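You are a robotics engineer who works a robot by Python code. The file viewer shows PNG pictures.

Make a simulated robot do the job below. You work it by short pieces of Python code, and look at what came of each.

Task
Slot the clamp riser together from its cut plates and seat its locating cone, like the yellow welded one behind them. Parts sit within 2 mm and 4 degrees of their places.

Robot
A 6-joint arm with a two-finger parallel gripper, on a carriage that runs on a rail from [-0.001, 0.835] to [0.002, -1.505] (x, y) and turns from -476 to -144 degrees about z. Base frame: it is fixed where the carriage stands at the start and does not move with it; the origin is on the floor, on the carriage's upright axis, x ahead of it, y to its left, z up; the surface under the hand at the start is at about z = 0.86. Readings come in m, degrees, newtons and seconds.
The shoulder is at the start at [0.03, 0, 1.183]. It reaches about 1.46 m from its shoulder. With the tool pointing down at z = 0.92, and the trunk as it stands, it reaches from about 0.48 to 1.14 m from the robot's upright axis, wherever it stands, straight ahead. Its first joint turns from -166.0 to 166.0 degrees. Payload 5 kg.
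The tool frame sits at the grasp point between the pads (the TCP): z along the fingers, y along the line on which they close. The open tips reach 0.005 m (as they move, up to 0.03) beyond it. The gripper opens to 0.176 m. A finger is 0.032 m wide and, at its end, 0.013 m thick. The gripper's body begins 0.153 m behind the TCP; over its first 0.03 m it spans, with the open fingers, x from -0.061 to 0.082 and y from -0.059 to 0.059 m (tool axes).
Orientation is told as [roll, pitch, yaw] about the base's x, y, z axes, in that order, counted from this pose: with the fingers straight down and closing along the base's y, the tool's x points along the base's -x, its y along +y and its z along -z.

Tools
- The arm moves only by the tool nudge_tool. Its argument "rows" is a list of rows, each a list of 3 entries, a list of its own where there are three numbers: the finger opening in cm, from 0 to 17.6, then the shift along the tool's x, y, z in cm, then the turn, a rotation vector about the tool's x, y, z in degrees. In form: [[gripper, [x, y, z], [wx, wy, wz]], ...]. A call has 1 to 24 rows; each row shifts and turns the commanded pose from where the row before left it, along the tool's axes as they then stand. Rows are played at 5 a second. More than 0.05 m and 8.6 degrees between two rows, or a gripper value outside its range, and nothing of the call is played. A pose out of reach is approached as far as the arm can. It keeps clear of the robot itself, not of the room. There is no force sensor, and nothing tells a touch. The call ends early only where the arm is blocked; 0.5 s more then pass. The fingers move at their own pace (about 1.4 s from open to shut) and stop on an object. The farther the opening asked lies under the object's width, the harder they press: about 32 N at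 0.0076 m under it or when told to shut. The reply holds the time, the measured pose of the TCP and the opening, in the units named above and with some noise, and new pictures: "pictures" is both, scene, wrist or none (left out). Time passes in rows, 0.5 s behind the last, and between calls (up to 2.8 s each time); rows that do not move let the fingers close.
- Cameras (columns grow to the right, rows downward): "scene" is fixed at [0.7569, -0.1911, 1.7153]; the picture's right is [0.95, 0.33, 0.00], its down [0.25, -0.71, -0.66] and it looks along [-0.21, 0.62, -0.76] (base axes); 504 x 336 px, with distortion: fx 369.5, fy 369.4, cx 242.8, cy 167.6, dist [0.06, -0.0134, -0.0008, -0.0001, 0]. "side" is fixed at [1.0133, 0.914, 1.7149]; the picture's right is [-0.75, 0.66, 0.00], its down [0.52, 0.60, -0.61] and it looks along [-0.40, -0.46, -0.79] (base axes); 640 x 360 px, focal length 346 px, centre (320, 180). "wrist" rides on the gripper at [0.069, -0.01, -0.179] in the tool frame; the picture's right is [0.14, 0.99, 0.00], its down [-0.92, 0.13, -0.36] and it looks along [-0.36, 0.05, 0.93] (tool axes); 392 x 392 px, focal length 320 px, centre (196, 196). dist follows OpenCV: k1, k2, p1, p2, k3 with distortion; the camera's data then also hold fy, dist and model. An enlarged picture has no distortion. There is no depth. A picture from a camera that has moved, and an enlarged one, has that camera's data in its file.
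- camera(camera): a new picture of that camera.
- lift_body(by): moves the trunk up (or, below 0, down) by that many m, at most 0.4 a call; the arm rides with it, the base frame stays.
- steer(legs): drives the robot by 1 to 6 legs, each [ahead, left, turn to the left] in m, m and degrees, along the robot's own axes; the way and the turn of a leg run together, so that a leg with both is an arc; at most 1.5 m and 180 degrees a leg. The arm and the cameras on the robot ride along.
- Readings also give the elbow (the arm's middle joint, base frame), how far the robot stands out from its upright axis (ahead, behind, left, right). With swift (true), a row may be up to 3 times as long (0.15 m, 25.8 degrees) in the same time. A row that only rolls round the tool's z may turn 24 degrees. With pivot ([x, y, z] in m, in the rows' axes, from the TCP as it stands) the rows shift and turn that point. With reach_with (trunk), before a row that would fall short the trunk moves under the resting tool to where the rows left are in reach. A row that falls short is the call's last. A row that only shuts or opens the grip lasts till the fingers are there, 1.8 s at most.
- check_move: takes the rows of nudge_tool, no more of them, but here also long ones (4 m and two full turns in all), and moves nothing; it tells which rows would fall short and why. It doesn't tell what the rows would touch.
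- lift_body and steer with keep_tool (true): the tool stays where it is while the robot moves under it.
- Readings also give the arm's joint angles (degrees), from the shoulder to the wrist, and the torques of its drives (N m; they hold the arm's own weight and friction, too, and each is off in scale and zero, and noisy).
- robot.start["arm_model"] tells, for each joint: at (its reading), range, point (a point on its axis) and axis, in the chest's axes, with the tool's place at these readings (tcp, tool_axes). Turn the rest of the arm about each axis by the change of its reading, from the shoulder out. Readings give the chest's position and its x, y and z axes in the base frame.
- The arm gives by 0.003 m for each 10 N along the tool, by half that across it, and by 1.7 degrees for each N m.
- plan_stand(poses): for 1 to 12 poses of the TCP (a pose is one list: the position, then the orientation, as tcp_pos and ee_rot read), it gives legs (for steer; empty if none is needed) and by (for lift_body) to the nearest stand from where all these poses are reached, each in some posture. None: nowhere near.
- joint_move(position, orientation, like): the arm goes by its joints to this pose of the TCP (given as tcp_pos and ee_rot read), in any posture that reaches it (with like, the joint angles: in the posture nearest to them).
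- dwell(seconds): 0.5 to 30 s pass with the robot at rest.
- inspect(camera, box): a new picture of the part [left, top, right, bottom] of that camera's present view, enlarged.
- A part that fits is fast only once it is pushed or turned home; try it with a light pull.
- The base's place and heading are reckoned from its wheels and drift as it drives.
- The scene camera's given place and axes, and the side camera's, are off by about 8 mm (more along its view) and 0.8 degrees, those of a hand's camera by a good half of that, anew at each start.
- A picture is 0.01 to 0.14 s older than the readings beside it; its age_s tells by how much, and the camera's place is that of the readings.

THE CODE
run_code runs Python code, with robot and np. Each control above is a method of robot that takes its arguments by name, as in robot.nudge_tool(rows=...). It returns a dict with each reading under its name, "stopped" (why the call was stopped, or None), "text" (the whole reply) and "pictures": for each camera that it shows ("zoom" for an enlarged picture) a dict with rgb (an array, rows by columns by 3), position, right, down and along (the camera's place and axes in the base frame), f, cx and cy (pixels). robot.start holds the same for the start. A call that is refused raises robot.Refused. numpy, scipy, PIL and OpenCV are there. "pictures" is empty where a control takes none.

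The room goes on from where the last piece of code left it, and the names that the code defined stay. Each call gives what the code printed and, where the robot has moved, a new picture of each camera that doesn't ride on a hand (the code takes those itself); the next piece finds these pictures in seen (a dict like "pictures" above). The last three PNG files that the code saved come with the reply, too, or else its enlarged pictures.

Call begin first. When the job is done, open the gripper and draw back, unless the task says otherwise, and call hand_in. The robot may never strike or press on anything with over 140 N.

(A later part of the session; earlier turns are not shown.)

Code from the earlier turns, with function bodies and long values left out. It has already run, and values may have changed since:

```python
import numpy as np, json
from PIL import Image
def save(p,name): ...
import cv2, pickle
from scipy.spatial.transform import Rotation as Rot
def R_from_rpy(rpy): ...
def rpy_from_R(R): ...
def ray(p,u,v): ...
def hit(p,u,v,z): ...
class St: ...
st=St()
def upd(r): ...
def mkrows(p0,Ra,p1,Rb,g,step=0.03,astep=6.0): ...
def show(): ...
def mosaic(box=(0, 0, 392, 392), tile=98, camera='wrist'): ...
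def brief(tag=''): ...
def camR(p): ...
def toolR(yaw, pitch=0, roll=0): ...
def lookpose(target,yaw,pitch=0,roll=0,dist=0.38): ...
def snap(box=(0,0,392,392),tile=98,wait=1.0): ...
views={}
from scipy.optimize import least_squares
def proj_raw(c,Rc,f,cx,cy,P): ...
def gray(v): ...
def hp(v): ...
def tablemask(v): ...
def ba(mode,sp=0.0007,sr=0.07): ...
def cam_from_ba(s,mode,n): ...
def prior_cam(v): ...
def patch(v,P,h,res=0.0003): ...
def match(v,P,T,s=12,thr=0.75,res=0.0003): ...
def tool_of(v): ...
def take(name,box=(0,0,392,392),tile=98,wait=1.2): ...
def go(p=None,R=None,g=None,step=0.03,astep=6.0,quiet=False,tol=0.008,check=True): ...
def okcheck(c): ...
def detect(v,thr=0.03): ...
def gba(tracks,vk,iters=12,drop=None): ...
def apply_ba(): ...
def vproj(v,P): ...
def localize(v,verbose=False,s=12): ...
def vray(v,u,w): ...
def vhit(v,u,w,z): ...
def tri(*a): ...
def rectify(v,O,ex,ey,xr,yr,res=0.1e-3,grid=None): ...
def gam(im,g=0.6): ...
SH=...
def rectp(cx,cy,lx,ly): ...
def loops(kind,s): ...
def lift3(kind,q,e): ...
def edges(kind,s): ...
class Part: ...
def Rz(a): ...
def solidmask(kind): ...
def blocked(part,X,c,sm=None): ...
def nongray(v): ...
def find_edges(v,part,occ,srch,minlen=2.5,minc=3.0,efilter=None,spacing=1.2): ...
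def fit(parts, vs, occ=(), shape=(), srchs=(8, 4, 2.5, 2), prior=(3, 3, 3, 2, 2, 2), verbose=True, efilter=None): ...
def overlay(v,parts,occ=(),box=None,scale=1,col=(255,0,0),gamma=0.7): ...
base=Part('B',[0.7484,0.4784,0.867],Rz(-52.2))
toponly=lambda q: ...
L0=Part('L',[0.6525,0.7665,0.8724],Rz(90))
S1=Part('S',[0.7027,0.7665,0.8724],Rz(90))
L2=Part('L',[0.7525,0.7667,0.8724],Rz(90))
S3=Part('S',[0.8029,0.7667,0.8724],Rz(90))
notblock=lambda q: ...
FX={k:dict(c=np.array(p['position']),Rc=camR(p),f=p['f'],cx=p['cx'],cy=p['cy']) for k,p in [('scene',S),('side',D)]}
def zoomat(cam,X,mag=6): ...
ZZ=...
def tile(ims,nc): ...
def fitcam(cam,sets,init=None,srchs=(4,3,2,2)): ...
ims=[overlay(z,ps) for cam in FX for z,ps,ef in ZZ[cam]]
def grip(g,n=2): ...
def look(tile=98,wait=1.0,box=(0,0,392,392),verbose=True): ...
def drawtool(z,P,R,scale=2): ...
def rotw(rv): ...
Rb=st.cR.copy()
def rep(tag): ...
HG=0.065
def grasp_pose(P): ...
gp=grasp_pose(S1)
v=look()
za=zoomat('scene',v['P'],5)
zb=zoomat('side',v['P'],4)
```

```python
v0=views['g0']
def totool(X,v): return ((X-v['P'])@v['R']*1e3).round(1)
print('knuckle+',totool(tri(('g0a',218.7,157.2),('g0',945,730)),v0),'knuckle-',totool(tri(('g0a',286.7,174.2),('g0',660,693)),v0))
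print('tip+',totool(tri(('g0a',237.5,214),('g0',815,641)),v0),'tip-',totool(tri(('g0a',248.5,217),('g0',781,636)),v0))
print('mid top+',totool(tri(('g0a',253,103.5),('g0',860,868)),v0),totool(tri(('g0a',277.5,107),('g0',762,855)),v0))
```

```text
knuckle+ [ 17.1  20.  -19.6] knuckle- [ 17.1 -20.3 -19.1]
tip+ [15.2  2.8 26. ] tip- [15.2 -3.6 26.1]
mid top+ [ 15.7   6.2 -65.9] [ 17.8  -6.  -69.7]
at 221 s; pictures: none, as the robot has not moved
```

```python
go(gp+[0,0,-0.0005],step=0.008)
v=look(); print('plate in tool',totool(S1.p,v))
Image.fromarray(overlay(v,[S1],occ=[L0,L2,S3],box=(400,200,1200,1100),scale=1.0)).save('a.png')
za=zoomat('scene',v['P'],6); zb=zoomat('side',v['P'],5)
Image.fromarray(tile([gam(za['rgb'],.8),gam(zb['rgb'],.8)],2)).save('b.png')
```

```text
t 222.2 tcp [0.7026, 0.7666, 0.9371] rot [0.1, -0.1, 90.1] w 0.022 err mm [ 0.2  0.2 -0.1] aerr [0.1 0.1 0. ] q [-28.8, 42.1, 0.0, 104.2, 0.2, 33.8, -61.8] tq [0.17, -66.48, 5.53, -10.74, 0.08, 0.2, 0.89]
tool [703.07 766.35 937.58] [ 1.200e-01 -9.000e-02  9.021e+01] err [ 0.67 -0.06  0.39] [0.09 0.12 0.11] n 24 w 0.022
plate in tool [ 0.   0.5 64.9]
at 223 s; pictures: scene, side, a.png, b.png
```

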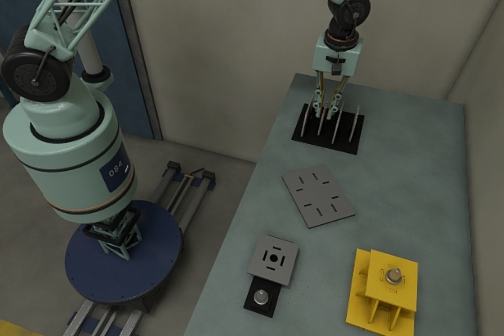

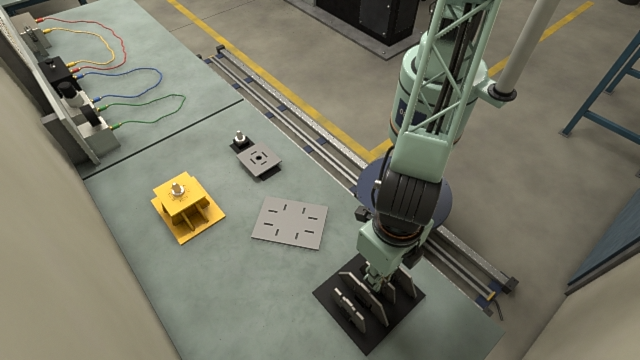

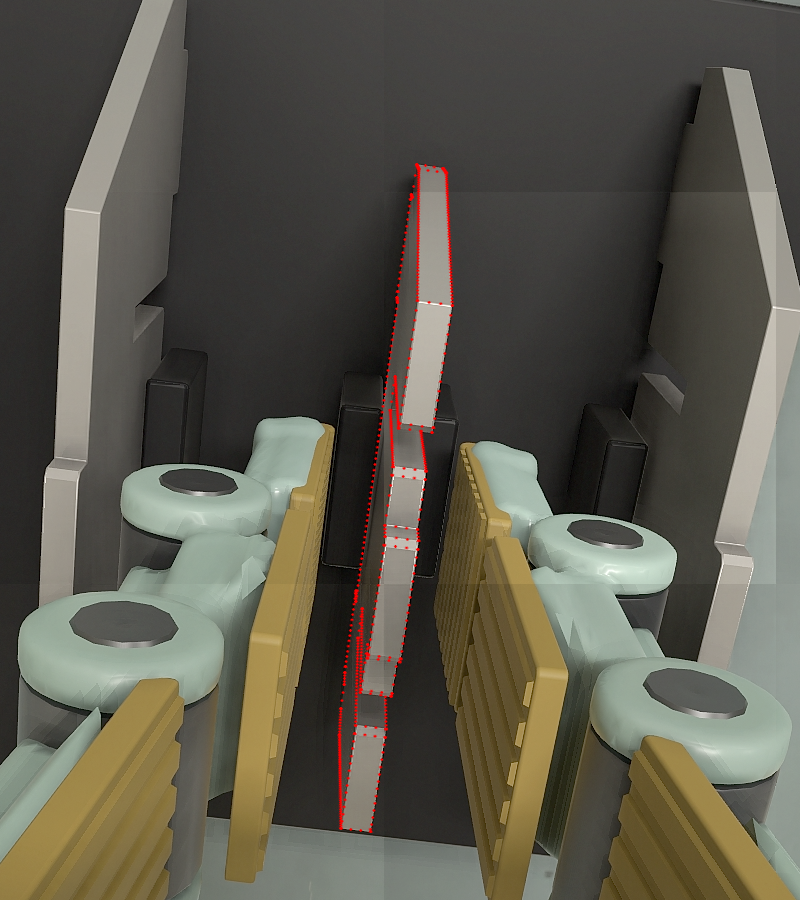

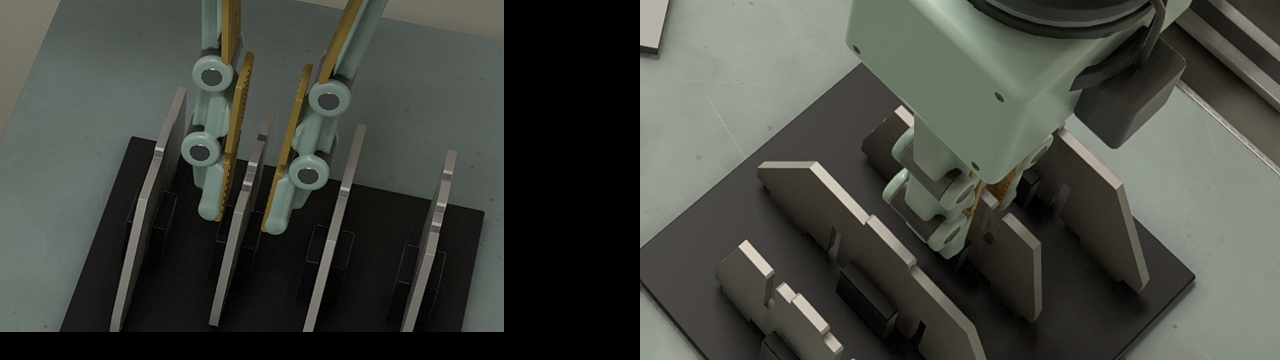

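```python
go(st.cp+[-0.0008,0,0]); v=look(); print('plate in tool',totool(S1.p,v))
grip(1.0); grip(0.0); show()
v=look()
def fingermask(v):
    # exclude the hand (pads and pale green parts) near the picture's middle
    a=cv2.GaussianBlur(np.asarray(v['rgb']).astype(np.float32),(0,0),1.0)+2
    m=np.zeros(a.shape[:2],np.uint8); m[615:,:]=1; m[615:,770:800]=1
    return m
S1b=Part('S',S1.p,S1.R)
za=zoomat('scene',S1.w([0,0,0.035]),6); zb=zoomat('side',S1.w([0,0,0.035]),6)
fit([S1b],[v,za,zb],occ=[L0,L2,S3],srchs=(4,3,2),efilter=lambda q:(abs(q[:,0])>24)|(q[:,2]>69))
print('plate in tool',totool(S1b.p,v))
Image.fromarray(overlay(v,[S1b],occ=[L0,L2,S3],box=(550,300,1050,1100),scale=1.5)).save('a.png')
Image.fromarray(tile([overlay(za,[S1b],occ=[L0,L2,S3],scale=1.5),overlay(zb,[S1b],occ=[L0,L2,S3],scale=1.5)],2)).save('b.png')
```

```text
t 223.6 tcp [0.7018, 0.7673, 0.937] rot [0.1, -0.1, 90.1] w 0.022 err mm [ 0.2  0.9 -0.2] aerr [0.1 0.1 0. ] q [-28.9, 42.0, 0.0, 104.4, 0.2, 33.6, -61.8] tq [0.0, -71.09, 3.88, -9.52, 0.02, 0.29, 0.61]
tool [702.2  766.05 937.57] [ 1.400e-01 -9.000e-02  9.021e+01] err [ 0.6  -0.35  0.38] [0.09 0.14 0.11] n 25 w 0.022
plate in tool [-0.2 -0.4 64.9]
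grip 1.0 -> 0.0098
grip 0.0 -> 0.0048
t 227.6 tcp [0.7018, 0.7673, 0.9369] rot [0.1, -0.1, 90.1] w 0.0048 err mm [ 0.2  0.9 -0.3] aerr [0.1 0.1 0. ] q [-28.8, 42.0, 0.0, 104.3, 0.2, 33.7, -61.8] tq [-0.91, -69.57, 4.39, -10.12, 0.19, 0.42, 0.6]
tool [702.17 766.03 937.52] [ 0.17 -0.1  90.17] err [ 0.58 -0.37  0.33] [0.1  0.17 0.07] n 29 w 0.0048
fit n 651 med 0.25
   S p [702.49 766.62 872.61] rpy [-0.44 -0.14 90.06] d [ 0.22 -0.06 -0.08 -0.41 -0.14 -0.03] sd [0.05 0.03 0.1  0.03 0.06 0.03]
plate in tool [-0.5 -0.5 64.9]
at 229 s; pictures: scene, side, a.png, b.png
```

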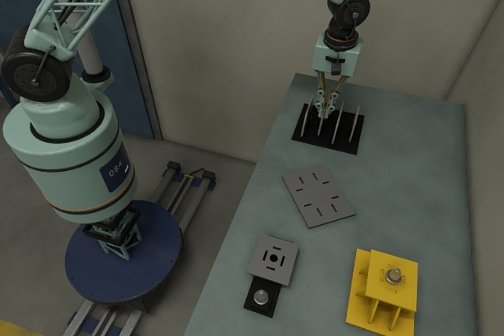

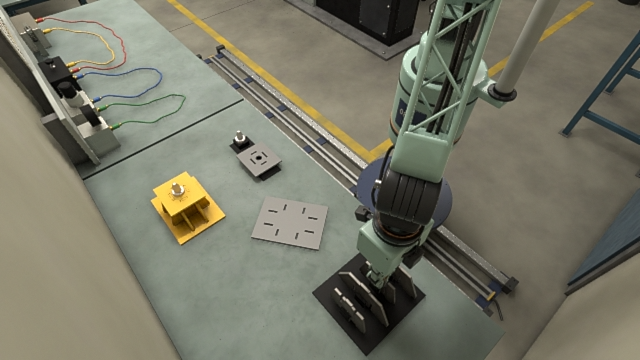

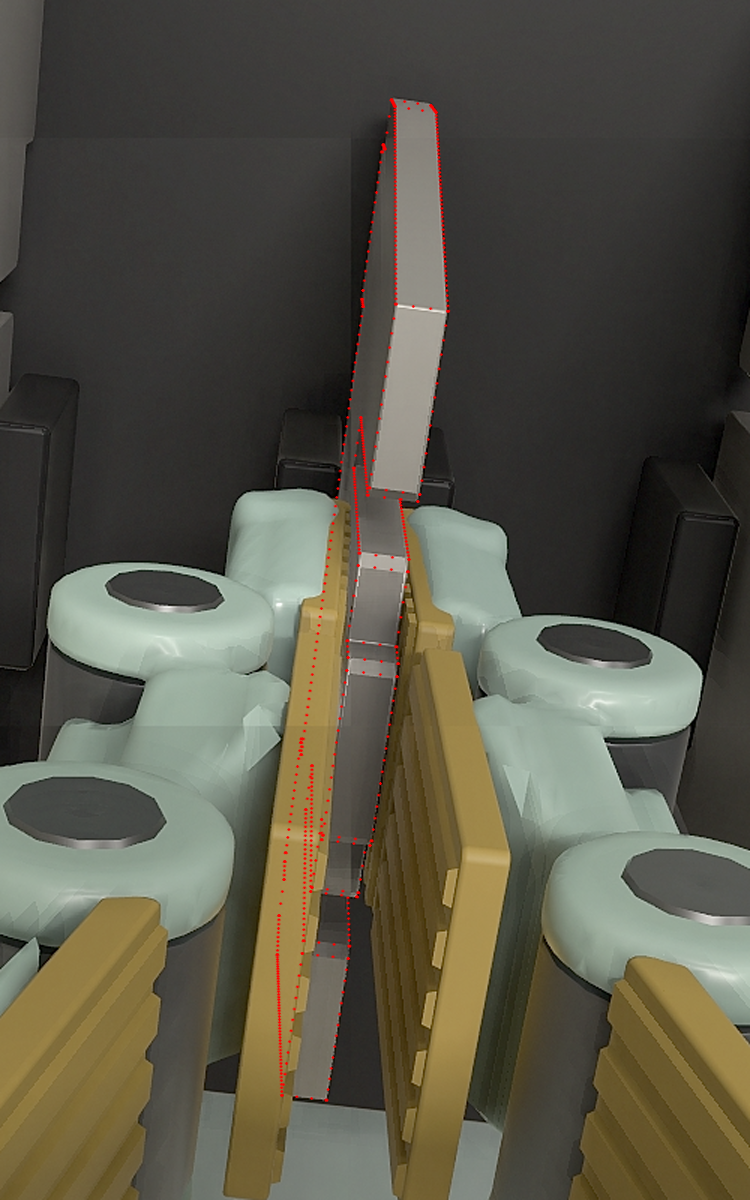

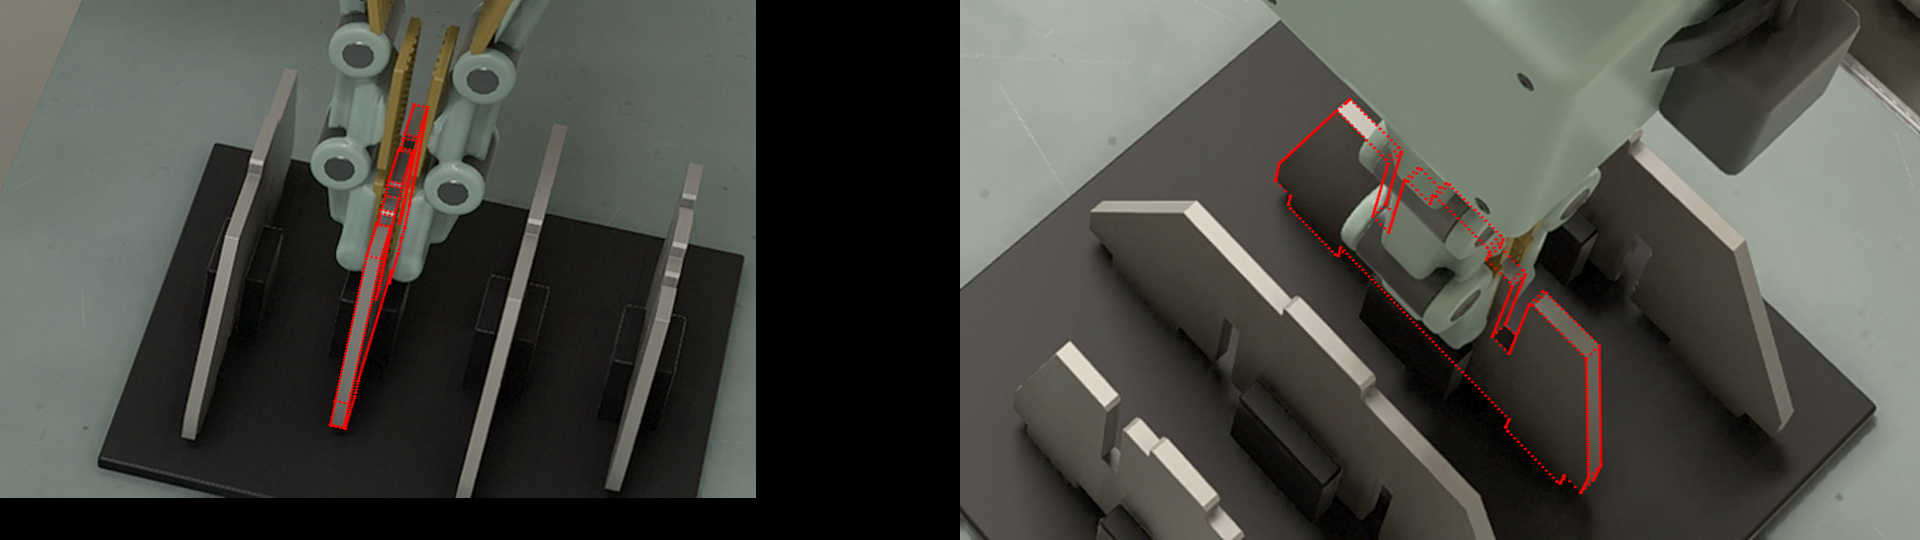

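```python
class Boxes:
    kind='X'
    def __init__(s,P,R,bx): s.p=P; s.R=R; s.bx=bx
_blocked_part=blocked if not hasattr(blocked,'disp') else _blocked_part
def blocked(part,X,c,sm=None):
    if part.kind!='X': return _blocked_part(part,X,c,sm)
    q=(X-part.p)@part.R*1e3; cc=(c-part.p)@part.R*1e3; d=cc-q; d=np.where(abs(d)<1e-9,1e-9,d); out=np.zeros(len(X),bool)
    for lo,hi in part.bx:
        lo=np.array(lo,float);hi=np.array(hi,float)
        if hi[2]<-140 and np.linalg.norm(cc)<300: continue
        ta=(lo-q)/d; tb=(hi-q)/d; t0=np.minimum(ta,tb).max(1); t1=np.maximum(ta,tb).min(1)
        out|=(t1>np.maximum(t0,0))&(t0<1)
    return out
blocked.disp=True
def hand(v,w=None):
    h=(v['w'] if w is None else w)*500; bx=[]
    for s_ in(-1,1):
        for x,y0,y1,z0,z1 in[(17,h+0.4,h+15,-8,27),(19,h+0.9,h+31,-35,-8),(19,h+2,h+34,-80,-35),(20,h*0.6+9,h+50,-153,-80)]:
            ys=sorted([s_*y0-0.3,s_*y1-0.3]); bx.append(((-x,ys[0],z0),(x,ys[1],z1)))
    bx.append(((-63,-62,-330),(100,62,-150)))
    return Boxes(v['P'],v['R'],bx)
def setheld(P,v): st.hp=(P.p-v['P'])@v['R']; st.hR=v['R'].T@P.R; st.hk=P.kind
def held(v): return Part(st.hk,v['P']+v['R']@st.hp,v['R']@st.hR)
HR0=np.array([[-1.,0,0],[0,1,0],[0,0,-1]])
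def heldrep(): print('in hand',(st.hp*1e3).round(2),'rot(tool xyz)',np.degrees(Rot.from_matrix(st.hR@HR0.T).as_rotvec()).round(2))
setheld(S1b,v); heldrep()
go(st.cp+[0,0,0.03],step=0.005); go(st.cp+[0,0,0.08],step=0.015)
def slot_pose(kind,side):
    if kind=='S': return Part('S',base.w([side*0.028,0,0]),base.R@Rz(90))
    return Part('L',base.w([0,side*0.022,0]),base.R@Rz(180))
base.R=Rz(-52.34); base.p[2]=0.8676
T1=slot_pose('S',-1); print(T1)
go(T1.w([0,0,HG+0.11]),toolR(37.66),step=0.02,astep=4); go(T1.w([0,0,HG+0.03]),step=0.015)
def measure(occ=(),srchs=(5,3,2),prior=(1.5,1.5,1.5,1.5,1.5,1.5),pics=True,v=None):
    v=v or look(); P=held(v); ctr=P.w([0,0,0.03 if P.kind in 'LS' else 0]); za=zoomat('scene',ctr,6); zb=zoomat('side',ctr,6); oc=list(occ)+[hand(v)]
    fit([P],[v,za,zb],occ=oc,srchs=srchs,prior=prior); setheld(P,v); heldrep(); st.z=(za,zb)
    if pics:
        Image.fromarray(overlay(v,[P,base],occ=oc,box=(500,150,1100,1100),scale=1.4)).save('a.png')
        Image.fromarray(tile([overlay(za,[P],occ=oc,scale=1.5),overlay(zb,[P],occ=oc,scale=1.5)],2)).save('b.png')
    return v,P
v,P=measure()
```

```text
in hand [-0.48 -0.51 64.91] rot(tool xyz) [ 0.6  -0.04  0.11]
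t 230.2 tcp [0.7017, 0.7665, 0.9664] rot [0.1, -0.1, 90.1] w 0.0048 err mm [ 0.1  0.1 -0.8] aerr [0.1 0.1 0. ] q [-28.9, 40.0, 0.0, 103.9, 0.2, 36.2, -61.7] tq [0.59, -70.17, 5.42, -10.55, 0.08, 0.64, 0.67]
t 231.8 tcp [0.7018, 0.7665, 1.0498] rot [0.1, -0.1, 90.1] w 0.0048 err mm [0.2 0.1 2.6] aerr [0.1 0.1 0. ] q [-28.9, 35.0, 0.0, 101.4, 0.2, 43.6, -61.7] tq [-0.39, -67.59, 5.16, -11.67, 0.31, 0.4, 0.59]
S p [730.84 499.92 867.6 ] rpy [ 0.    0.   37.66]
t 235.0 tcp [0.7301, 0.4993, 1.0422] rot [0.1, -0.2, 37.4] w 0.0048 err mm [-0.7 -0.6 -0.4] aerr [ 0.2  -0.1  -0.26] q [-8.3, 31.5, 0.0, 109.9, 0.3, 38.5, -29.6] tq [0.56, -61.55, 5.05, -11.22, 0.68, 0.34, 0.27]
t 236.6 tcp [0.7304, 0.4991, 0.9626] rot [-0.1, 0.0, 37.4] w 0.0048 err mm [-0.4 -0.8  0. ] aerr [-0.08 -0.06 -0.26] q [-8.5, 37.1, 0.0, 111.9, -0.1, 30.9, -29.2] tq [-0.58, -63.44, 3.78, -9.65, 0.04, 0.37, 0.54]
tool [730.78 499.68 962.93] [-0.07 -0.07 37.49] err [-0.06 -0.24  0.33] [-0.01 -0.09 -0.17] n 96 w 0.0048
fit n 692 med 0.23
   S p [731.43 499.47 898.26] rpy [-6.100e-01 -1.000e-02  3.744e+01] d [-0.16  0.01  0.23  0.06  0.09  0.06] sd [0.06 0.03 0.09 0.03 0.06 0.02]
in hand [-0.31 -0.49 64.67] rot(tool xyz) [0.54 0.06 0.05]
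at 238 s; pictures: scene, side, a.png, b.png
```

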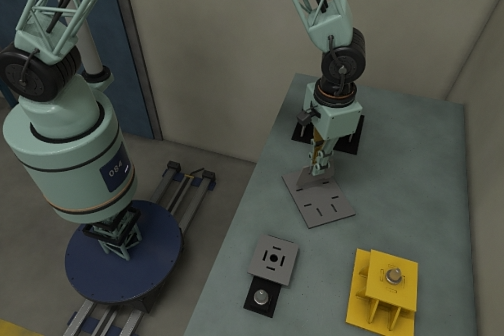

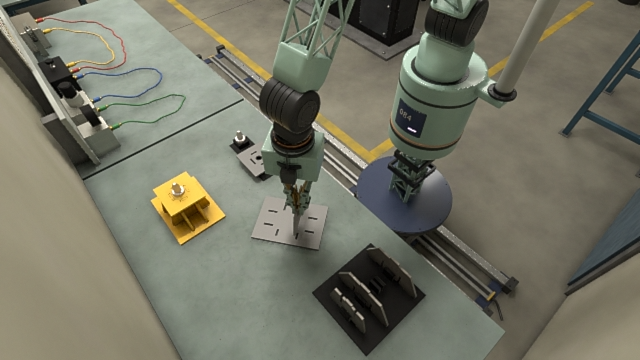

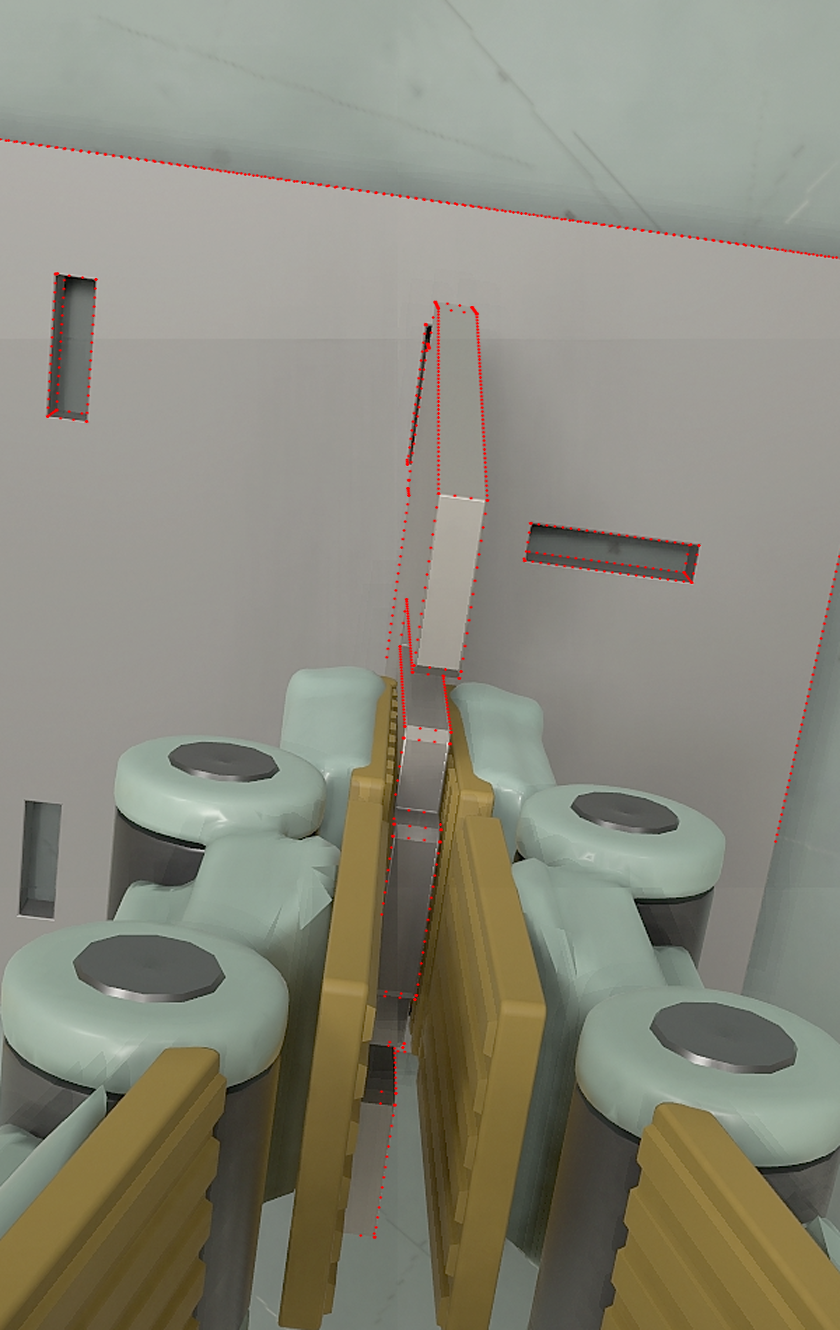

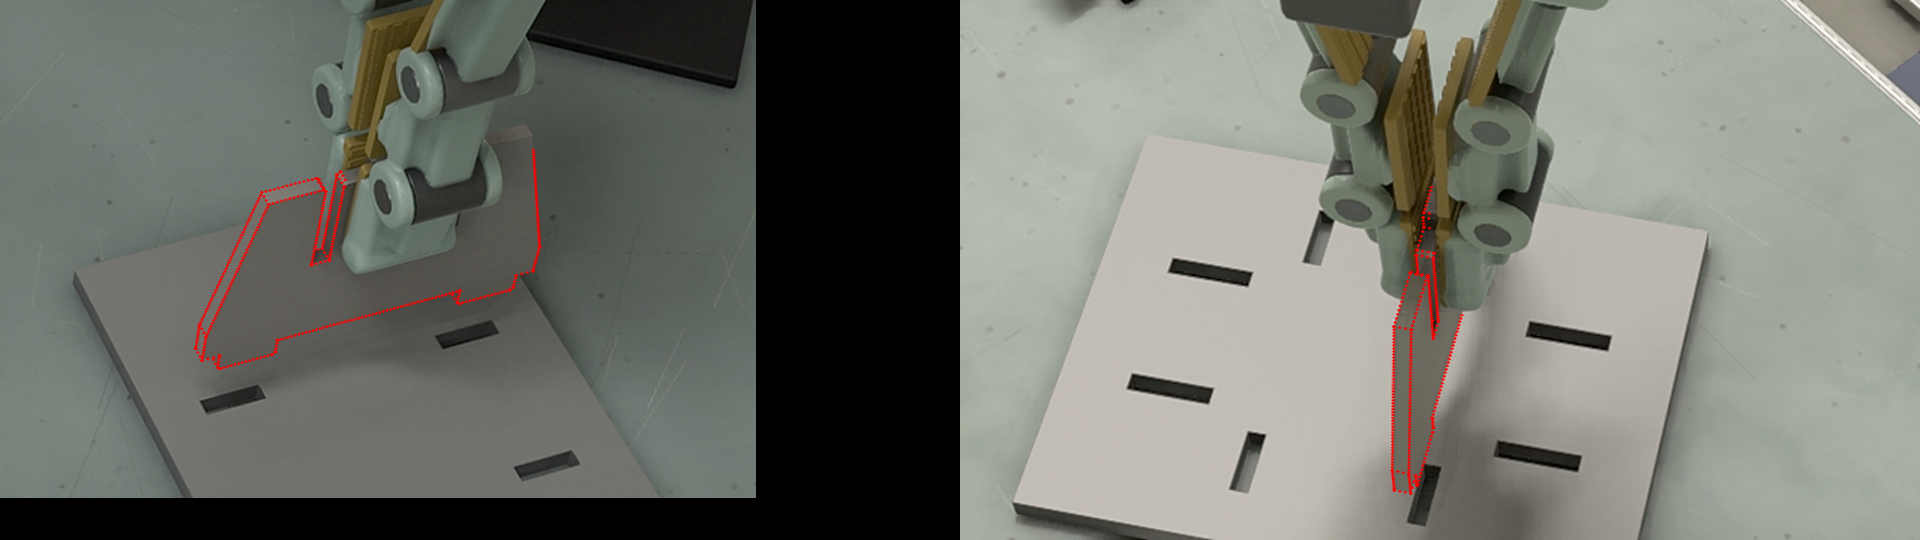

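```python
LAT=Rz(18.0)
def errs(P,T,pts=None,pr=True):
    if pts is None: pts={'S':[[-52,0,-7],[52,0,-7],[0,0,70]],'L':[[-72,0,-7],[72,0,-7],[0,0,70]],'T':[[-28,0,-6],[28,0,-6],[0,-22,-6],[0,22,-6]]}[P.kind]
    q=np.array(pts)*1e-3; e=((P.w(q)-T.w(q))@T.R)*1e3; a=np.degrees(Rot.from_matrix(T.R.T@P.R).as_rotvec())
    if pr: print('   err',e.round(2).tolist(),'ang',a.round(2))
    return e,a
def correct(v,T,h,wl=(0.25,1.0),rot=True,ref=None,wrot=(1,1,1)):
    # one lattice-aware correction; wl weights along the part's x and y
    P=held(v); ref=np.array(ref if ref is not None else [0,0,-0.007])
    a=np.degrees(Rot.from_matrix(T.R@P.R.T).as_rotvec())@LAT
    n=np.where(abs(a)>0.3,np.round(a/0.5)*0.5,0)*np.array(wrot) if rot else np.zeros(3)
    dR=rotw(LAT@n); X=v['P']+dR@(P.w(ref)-v['P']); d=(T.w(ref)+[0,0,h]-X)*1e3; dl=d@LAT; best=None
    for i in range(-2,3):
        for j in range(-2,3):
            s_=np.round(dl)+[i,j,0]; e=(LAT@s_-d)@T.R; c=(wl[0]*e[0])**2+(wl[1]*e[1])**2+(0.004 if s_[:2].any() else 0)
            if best is None or c<best[0]: best=(c,s_,e)
    print('   step',best[1],'turn',n,'predict',best[2].round(2))
    if best[1].any() or n.any():
        go(st.cp+LAT@best[1]*1e-3,dR@st.cR,step=0.004,quiet=True); return True
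    return False
errs(P,T1)
correct(v,T1,0.016); v=look(); errs(held(v),T1)
correct(v,T1,0.010); v,P=measure(); errs(P,T1)
```

```text
err [[0.19, -0.59, 30.65], [0.19, -0.99, 30.66], [0.18, 0.03, 30.65]] ang [-0.61 -0.01 -0.22]
   step [ -1.   0. -15.] turn [0.5 0.  0. ] predict [-0.54  0.13 -0.35]
tool [729.73 499.74 948.26] [ 0.45 -0.19 37.48] err [-0.16  0.13  0.66] [-0.   -0.03 -0.18] n 84 w 0.0048
   err [[-0.44, 0.74, 15.86], [-0.44, 0.33, 16.1], [-0.62, 0.66, 15.98]] ang [-0.09 -0.13 -0.22]
   step [ 1.  0. -6.] turn [0. 0. 0.] predict [ 0.5   0.2  -0.02]
tool [730.22 499.89 942.44] [ 0.44 -0.2  37.48] err [-0.63 -0.03  0.84] [-0.01 -0.04 -0.18] n 83 w 0.0048
fit n 768 med 0.23
   S p [730.62 500.22 877.8 ] rpy [-0.07 -0.14 37.44] d [-0.01  0.01  0.03  0.03 -0.    0.  ] sd [0.06 0.03 0.07 0.03 0.05 0.02]
in hand [-0.3  -0.49 64.64] rot(tool xyz) [0.51 0.06 0.04]
   err [[0.03, 0.57, 10.07], [0.03, 0.16, 10.32], [-0.16, 0.46, 10.2]] ang [-0.07 -0.14 -0.23]
at 242 s; pictures: scene, side, a.png, b.png
```

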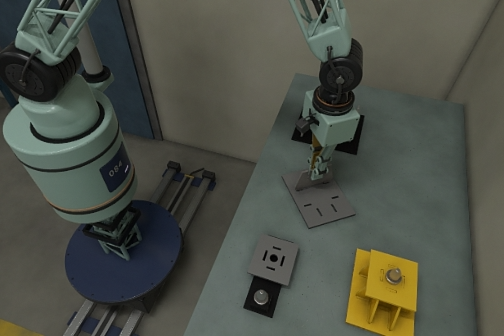

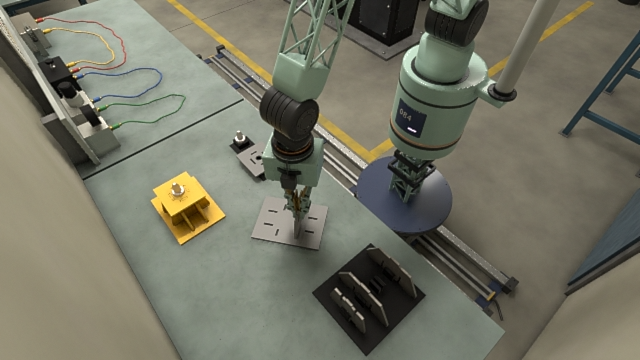

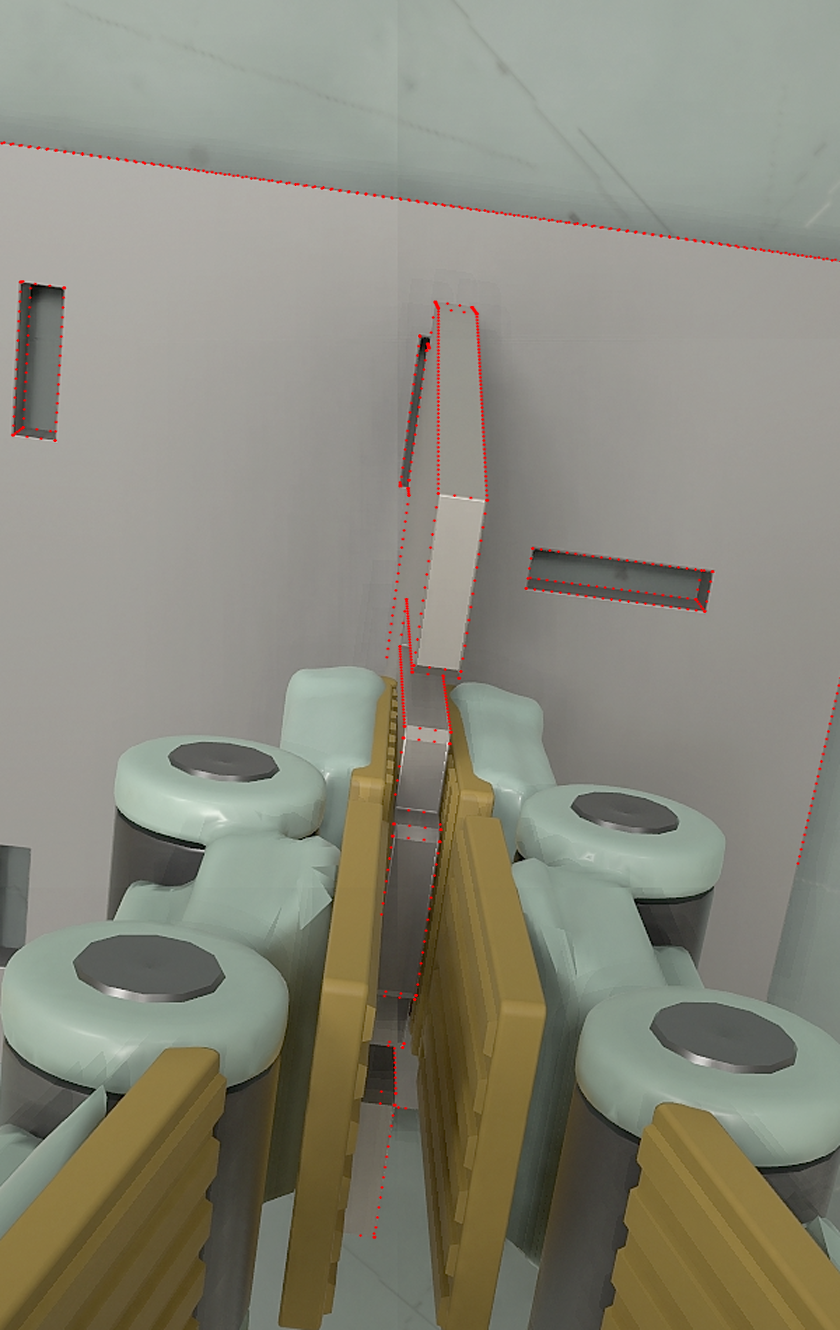

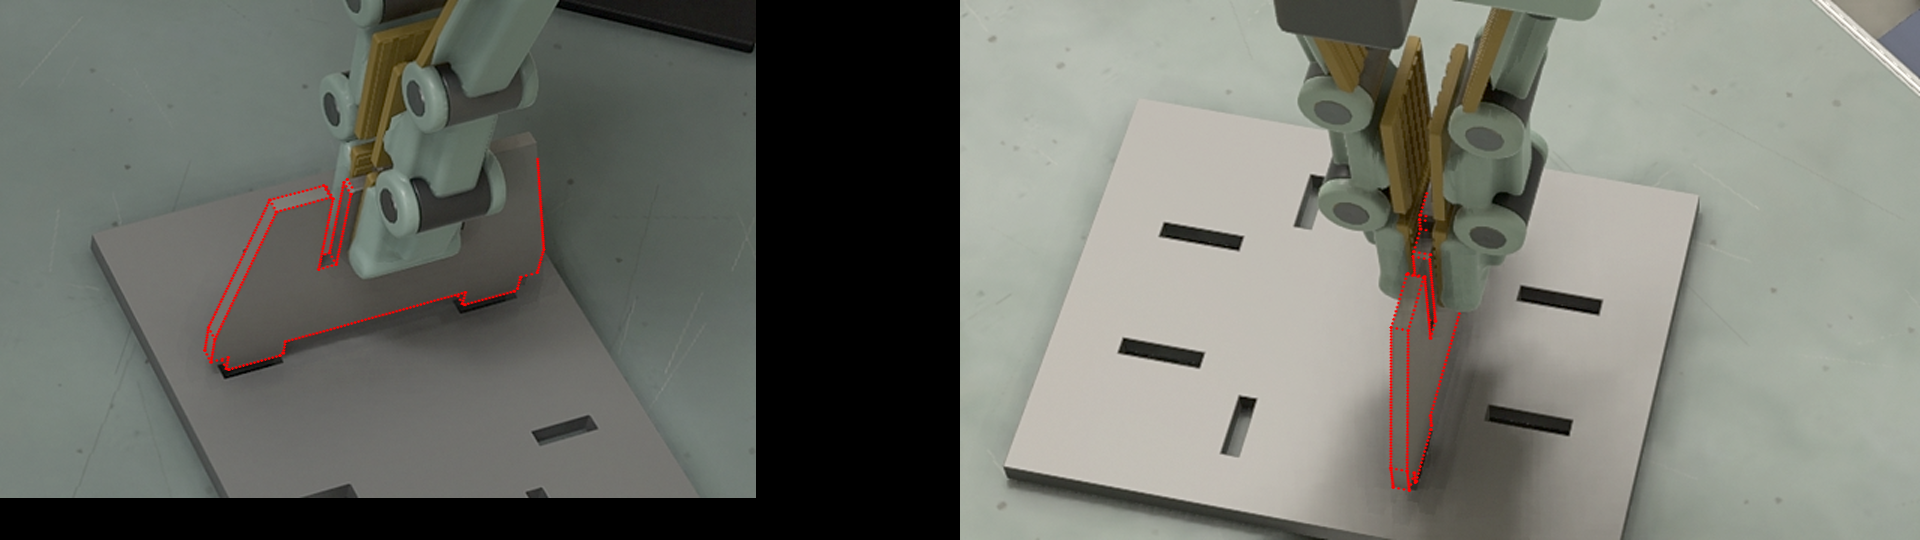

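```python
def step(i=0,j=0,k=0,rx=0,ry=0,rz=0,T=None,stp=0.004):
    go(st.cp+LAT@np.array([i,j,k])*1e-3,rotw(LAT@np.array([rx,ry,rz],float))@st.cR,step=stp,quiet=True,tol=0.012)
    v=look()
    if T is not None: errs(held(v),T)
    return v
v=step(i=1,rz=0.5,T=T1)
v=step(rz=-0.5,k=-1,T=T1)
```

```text
tool [731.37 500.26 941.68] [ 0.45 -0.2  37.98] err [-0.42  0.03  0.08] [ 0.   -0.04 -0.18] n 78 w 0.0048
   err [[1.17, -0.29, 9.31], [1.17, 0.21, 9.58], [0.98, 0.05, 9.44]] ang [-0.07 -0.15  0.28]
tool [731.44 500.3  940.78] [ 0.45 -0.19 37.48] err [-0.35  0.07  0.18] [-0.01 -0.03 -0.18] n 79 w 0.0048
   err [[1.24, 0.15, 8.42], [1.24, -0.26, 8.67], [1.06, 0.04, 8.54]] ang [-0.07 -0.13 -0.23]
at 244 s; pictures: scene, side, 1533_zoom.png, 1534_zoom.png, 1535_zoom.png
```

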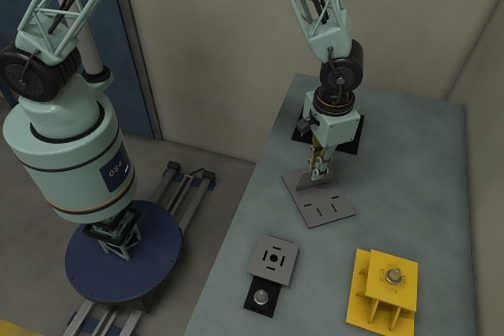

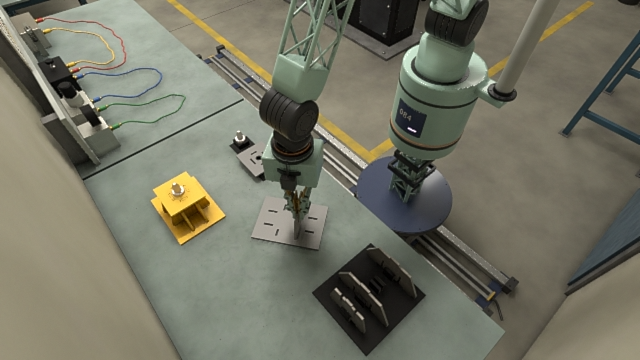

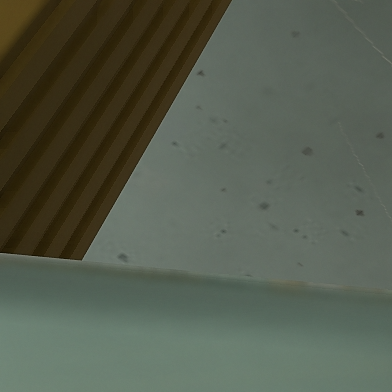

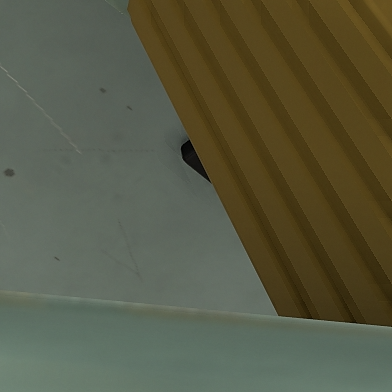

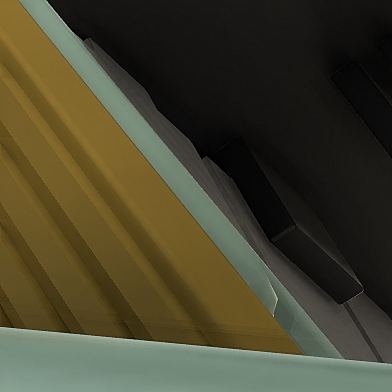

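```python
v=step(k=-2,T=T1)
v=step(i=-1,k=-1,T=T1)
v=step(k=-2,T=T1)
v,P=measure(v=v,occ=[base]); errs(P,T1)
```

```text
tool [731.44 500.3  938.99] [ 0.44 -0.19 37.48] err [-0.35  0.07  0.39] [-0.01 -0.04 -0.18] n 71 w 0.0048
   err [[1.24, 0.14, 6.62], [1.24, -0.28, 6.87], [1.06, 0.04, 6.75]] ang [-0.08 -0.14 -0.23]
tool [730.57 499.98 938.03] [ 0.45 -0.18 37.48] err [-0.28  0.06  0.43] [-0.01 -0.02 -0.18] n 75 w 0.0048
   err [[0.34, 0.43, 5.67], [0.34, 0.02, 5.91], [0.17, 0.31, 5.79]] ang [-0.06 -0.13 -0.23]
tool [730.62 499.99 936.12] [ 0.44 -0.19 37.47] err [-0.22  0.07  0.52] [-0.01 -0.03 -0.18] n 73 w 0.0048
   err [[0.4, 0.41, 3.76], [0.4, -0.01, 4.0], [0.22, 0.29, 3.88]] ang [-0.07 -0.13 -0.23]
fit n 729 med 0.22
   S p [731.04 500.34 871.52] rpy [-3.000e-02 -1.600e-01  3.741e+01] d [ 0.03  0.01  0.04  0.04 -0.02 -0.02] sd [0.06 0.03 0.07 0.03 0.06 0.02]
in hand [-0.33 -0.48 64.6 ] rot(tool xyz) [0.47 0.03 0.07]
   err [[0.44, 0.44, 3.78], [0.44, -0.02, 4.06], [0.22, 0.25, 3.92]] ang [-0.03 -0.16 -0.25]
at 249 s; pictures: scene, side, a.png, b.png
```

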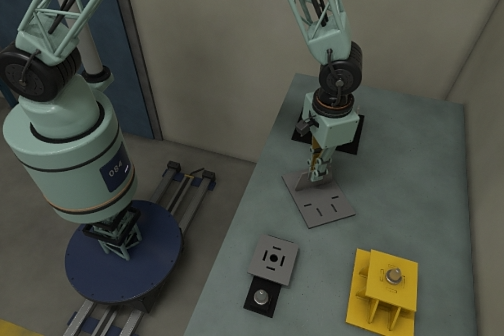

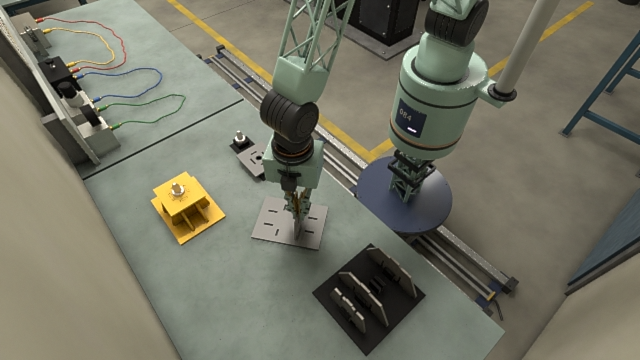

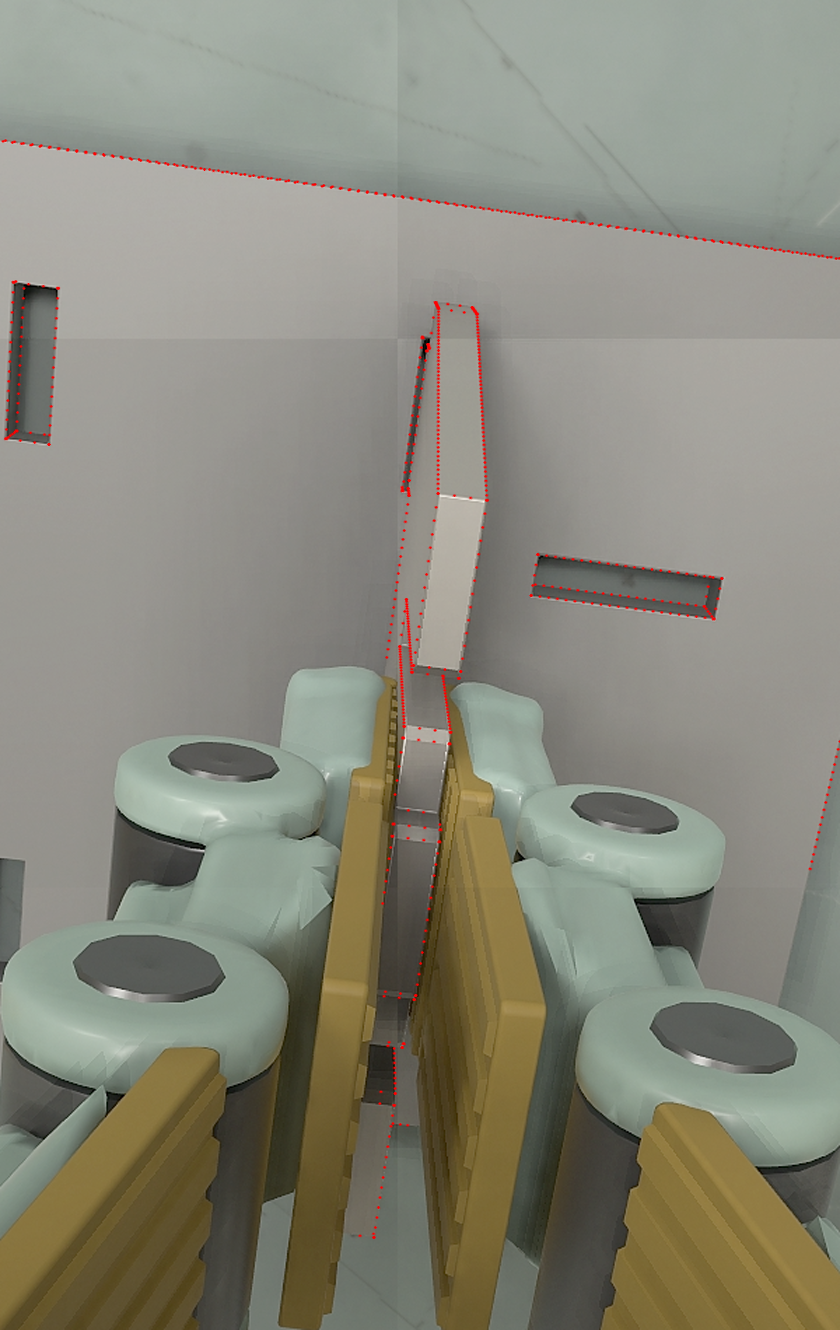

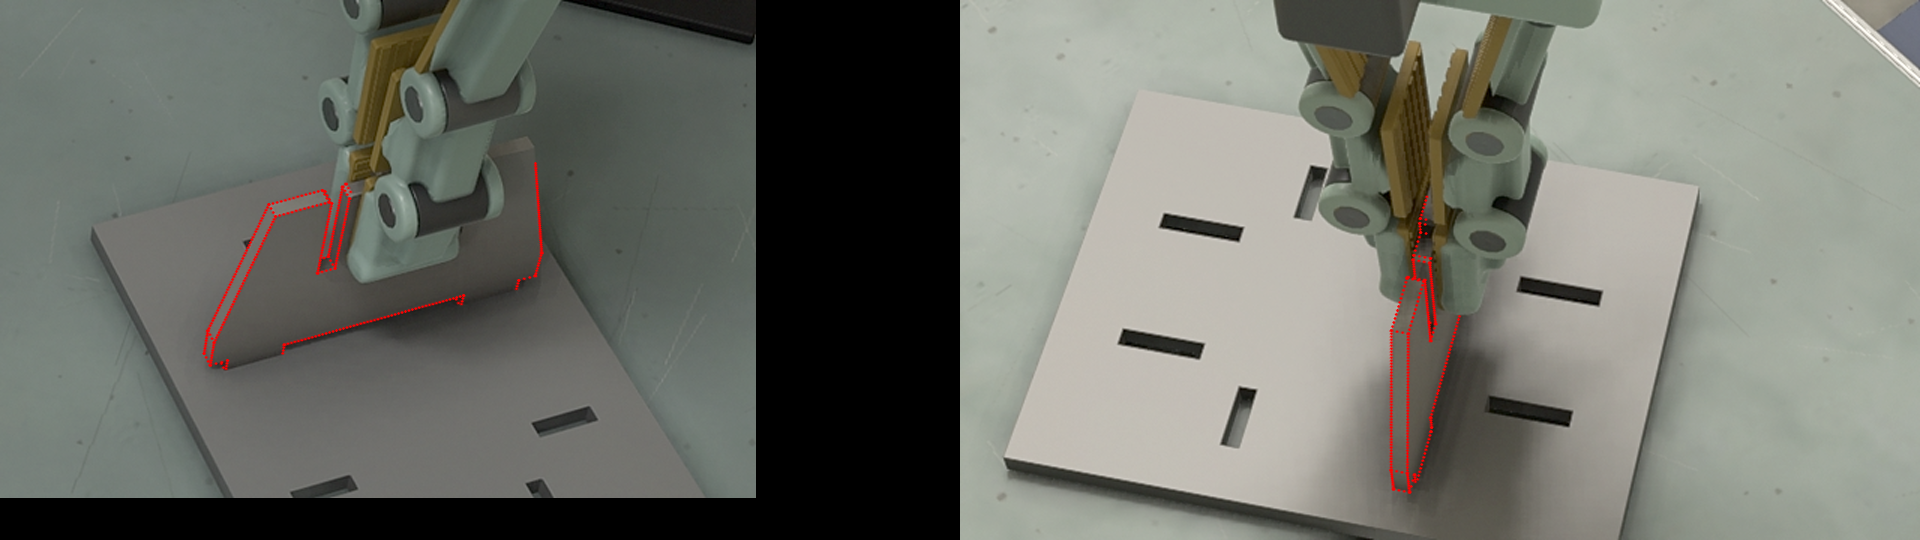

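```python
v=step(k=-3,T=T1)
v=step(k=-1,T=T1)
v=step(k=-1,T=T1)
grip(0.9); grip(1.8)
v,P=measure(occ=[base],pics=False); errs(P,T1); SA=P
go(st.cp+[0,0,0.05],step=0.008); go(st.cp+[0,0,0.04],step=0.02)
v=look(); za=zoomat('scene',T1.w([0,0,0.03]),6); zb=zoomat('side',T1.w([0,0,0.03]),6)
fit([SA],[v,za,zb],occ=[base,hand(v)],srchs=(4,3,2)); errs(SA,T1)
b2=Part('B',base.p,base.R); fit([b2],[v,za,zb],occ=[SA,hand(v)],srchs=(3,2),efilter=toponly,prior=(2,2,0.02,0.01,0.01,1))
Image.fromarray(tile([overlay(za,[SA],occ=[base],scale=1.5),overlay(zb,[SA],occ=[base],scale=1.5)],2)).save('b.png')
```

```text
tool [730.7  500.02 933.18] [ 0.45 -0.19 37.48] err [-0.15  0.1   0.58] [-0.   -0.03 -0.18] n 76 w 0.0048
   err [[0.51, 0.42, 0.84], [0.5, -0.03, 1.12], [0.3, 0.22, 0.98]] ang [-0.02 -0.15 -0.25]
tool [730.71 500.03 932.41] [ 0.45 -0.17 37.47] err [-0.13  0.11  0.81] [-0.01 -0.01 -0.19] n 78 w 0.0048
   err [[0.5, 0.42, 0.08], [0.5, -0.04, 0.33], [0.32, 0.22, 0.21]] ang [-0.02 -0.14 -0.25]
tool [730.73 500.03 932.41] [ 0.45 -0.17 37.48] err [-0.12  0.11  1.81] [-0.02 -0.01 -0.18] n 75 w 0.0048
   err [[0.51, 0.41, 0.09], [0.51, -0.04, 0.33], [0.33, 0.22, 0.21]] ang [-0.02 -0.13 -0.25]
grip 0.9 -> 0.008
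grip 1.8 -> 0.0179
tool [730.71 500.04 931.38] [ 0.45 -0.17 37.47] err [-0.13  0.12  0.78] [-0.01 -0.02 -0.19] n 79 w 0.0179
fit n 929 med 0.28
   S p [731.07 500.49 867.77] rpy [ 0.09 -0.12 37.48] d [0.04 0.1  1.   0.11 0.02 0.08] sd [0.07 0.02 0.08 0.02 0.06 0.01]
in hand [-0.37 -0.37 63.6 ] rot(tool xyz) [ 0.36  0.05 -0.01]
   err [[0.55, 0.48, 0.06], [0.55, 0.16, 0.29], [0.38, 0.2, 0.17]] ang [ 0.09 -0.12 -0.18]
t 258.9 tcp [0.73, 0.4994, 0.9807] rot [0.4, -0.2, 37.4] w 0.0179 err mm [-0.8 -0.5  0.1] aerr [-0.04 -0.07 -0.26] q [-8.3, 35.8, 0.0, 111.5, 0.8, 32.7, -30.1] tq [-1.04, -61.34, 5.21, -10.81, 0.12, 0.21, 0.66]
t 259.8 tcp [0.7291, 0.5001, 1.0191] rot [0.3, -0.2, 37.4] w 0.0179 err mm [-1.7  0.2 -1.5] aerr [-0.12 -0.13 -0.26] q [-8.3, 33.0, 0.0, 110.5, 0.7, 36.4, -30.0] tq [0.3, -62.17, 3.4, -11.13, 0.23, 0.35, 0.63]
tool [ 730.33  500.04 1021.4 ] [ 0.45 -0.18 37.47] err [-0.51  0.12  0.8 ] [-0.01 -0.02 -0.19] n 145 w 0.0179
fit n 1197 med 0.2
   S p [731.01 500.38 867.72] rpy [ 0.05 -0.07 37.5 ] d [-0.12 -0.05 -0.06 -0.04  0.06  0.02] sd [0.06 0.02 0.05 0.02 0.06 0.02]
   err [[0.42, 0.41, 0.06], [0.42, 0.12, 0.18], [0.33, 0.2, 0.12]] ang [ 0.05 -0.07 -0.16]
fit n 1778 med 0.17
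   B p [747.94 477.74 867.55] rpy [-0.000e+00  1.000e-02 -5.234e+01] d [ 0.01 -0.01 -0.05 -0.    0.01  0.  ] sd [0.02 0.01 0.02 0.01 0.01 0.01]
at 261 s; pictures: scene, side, b.png
```

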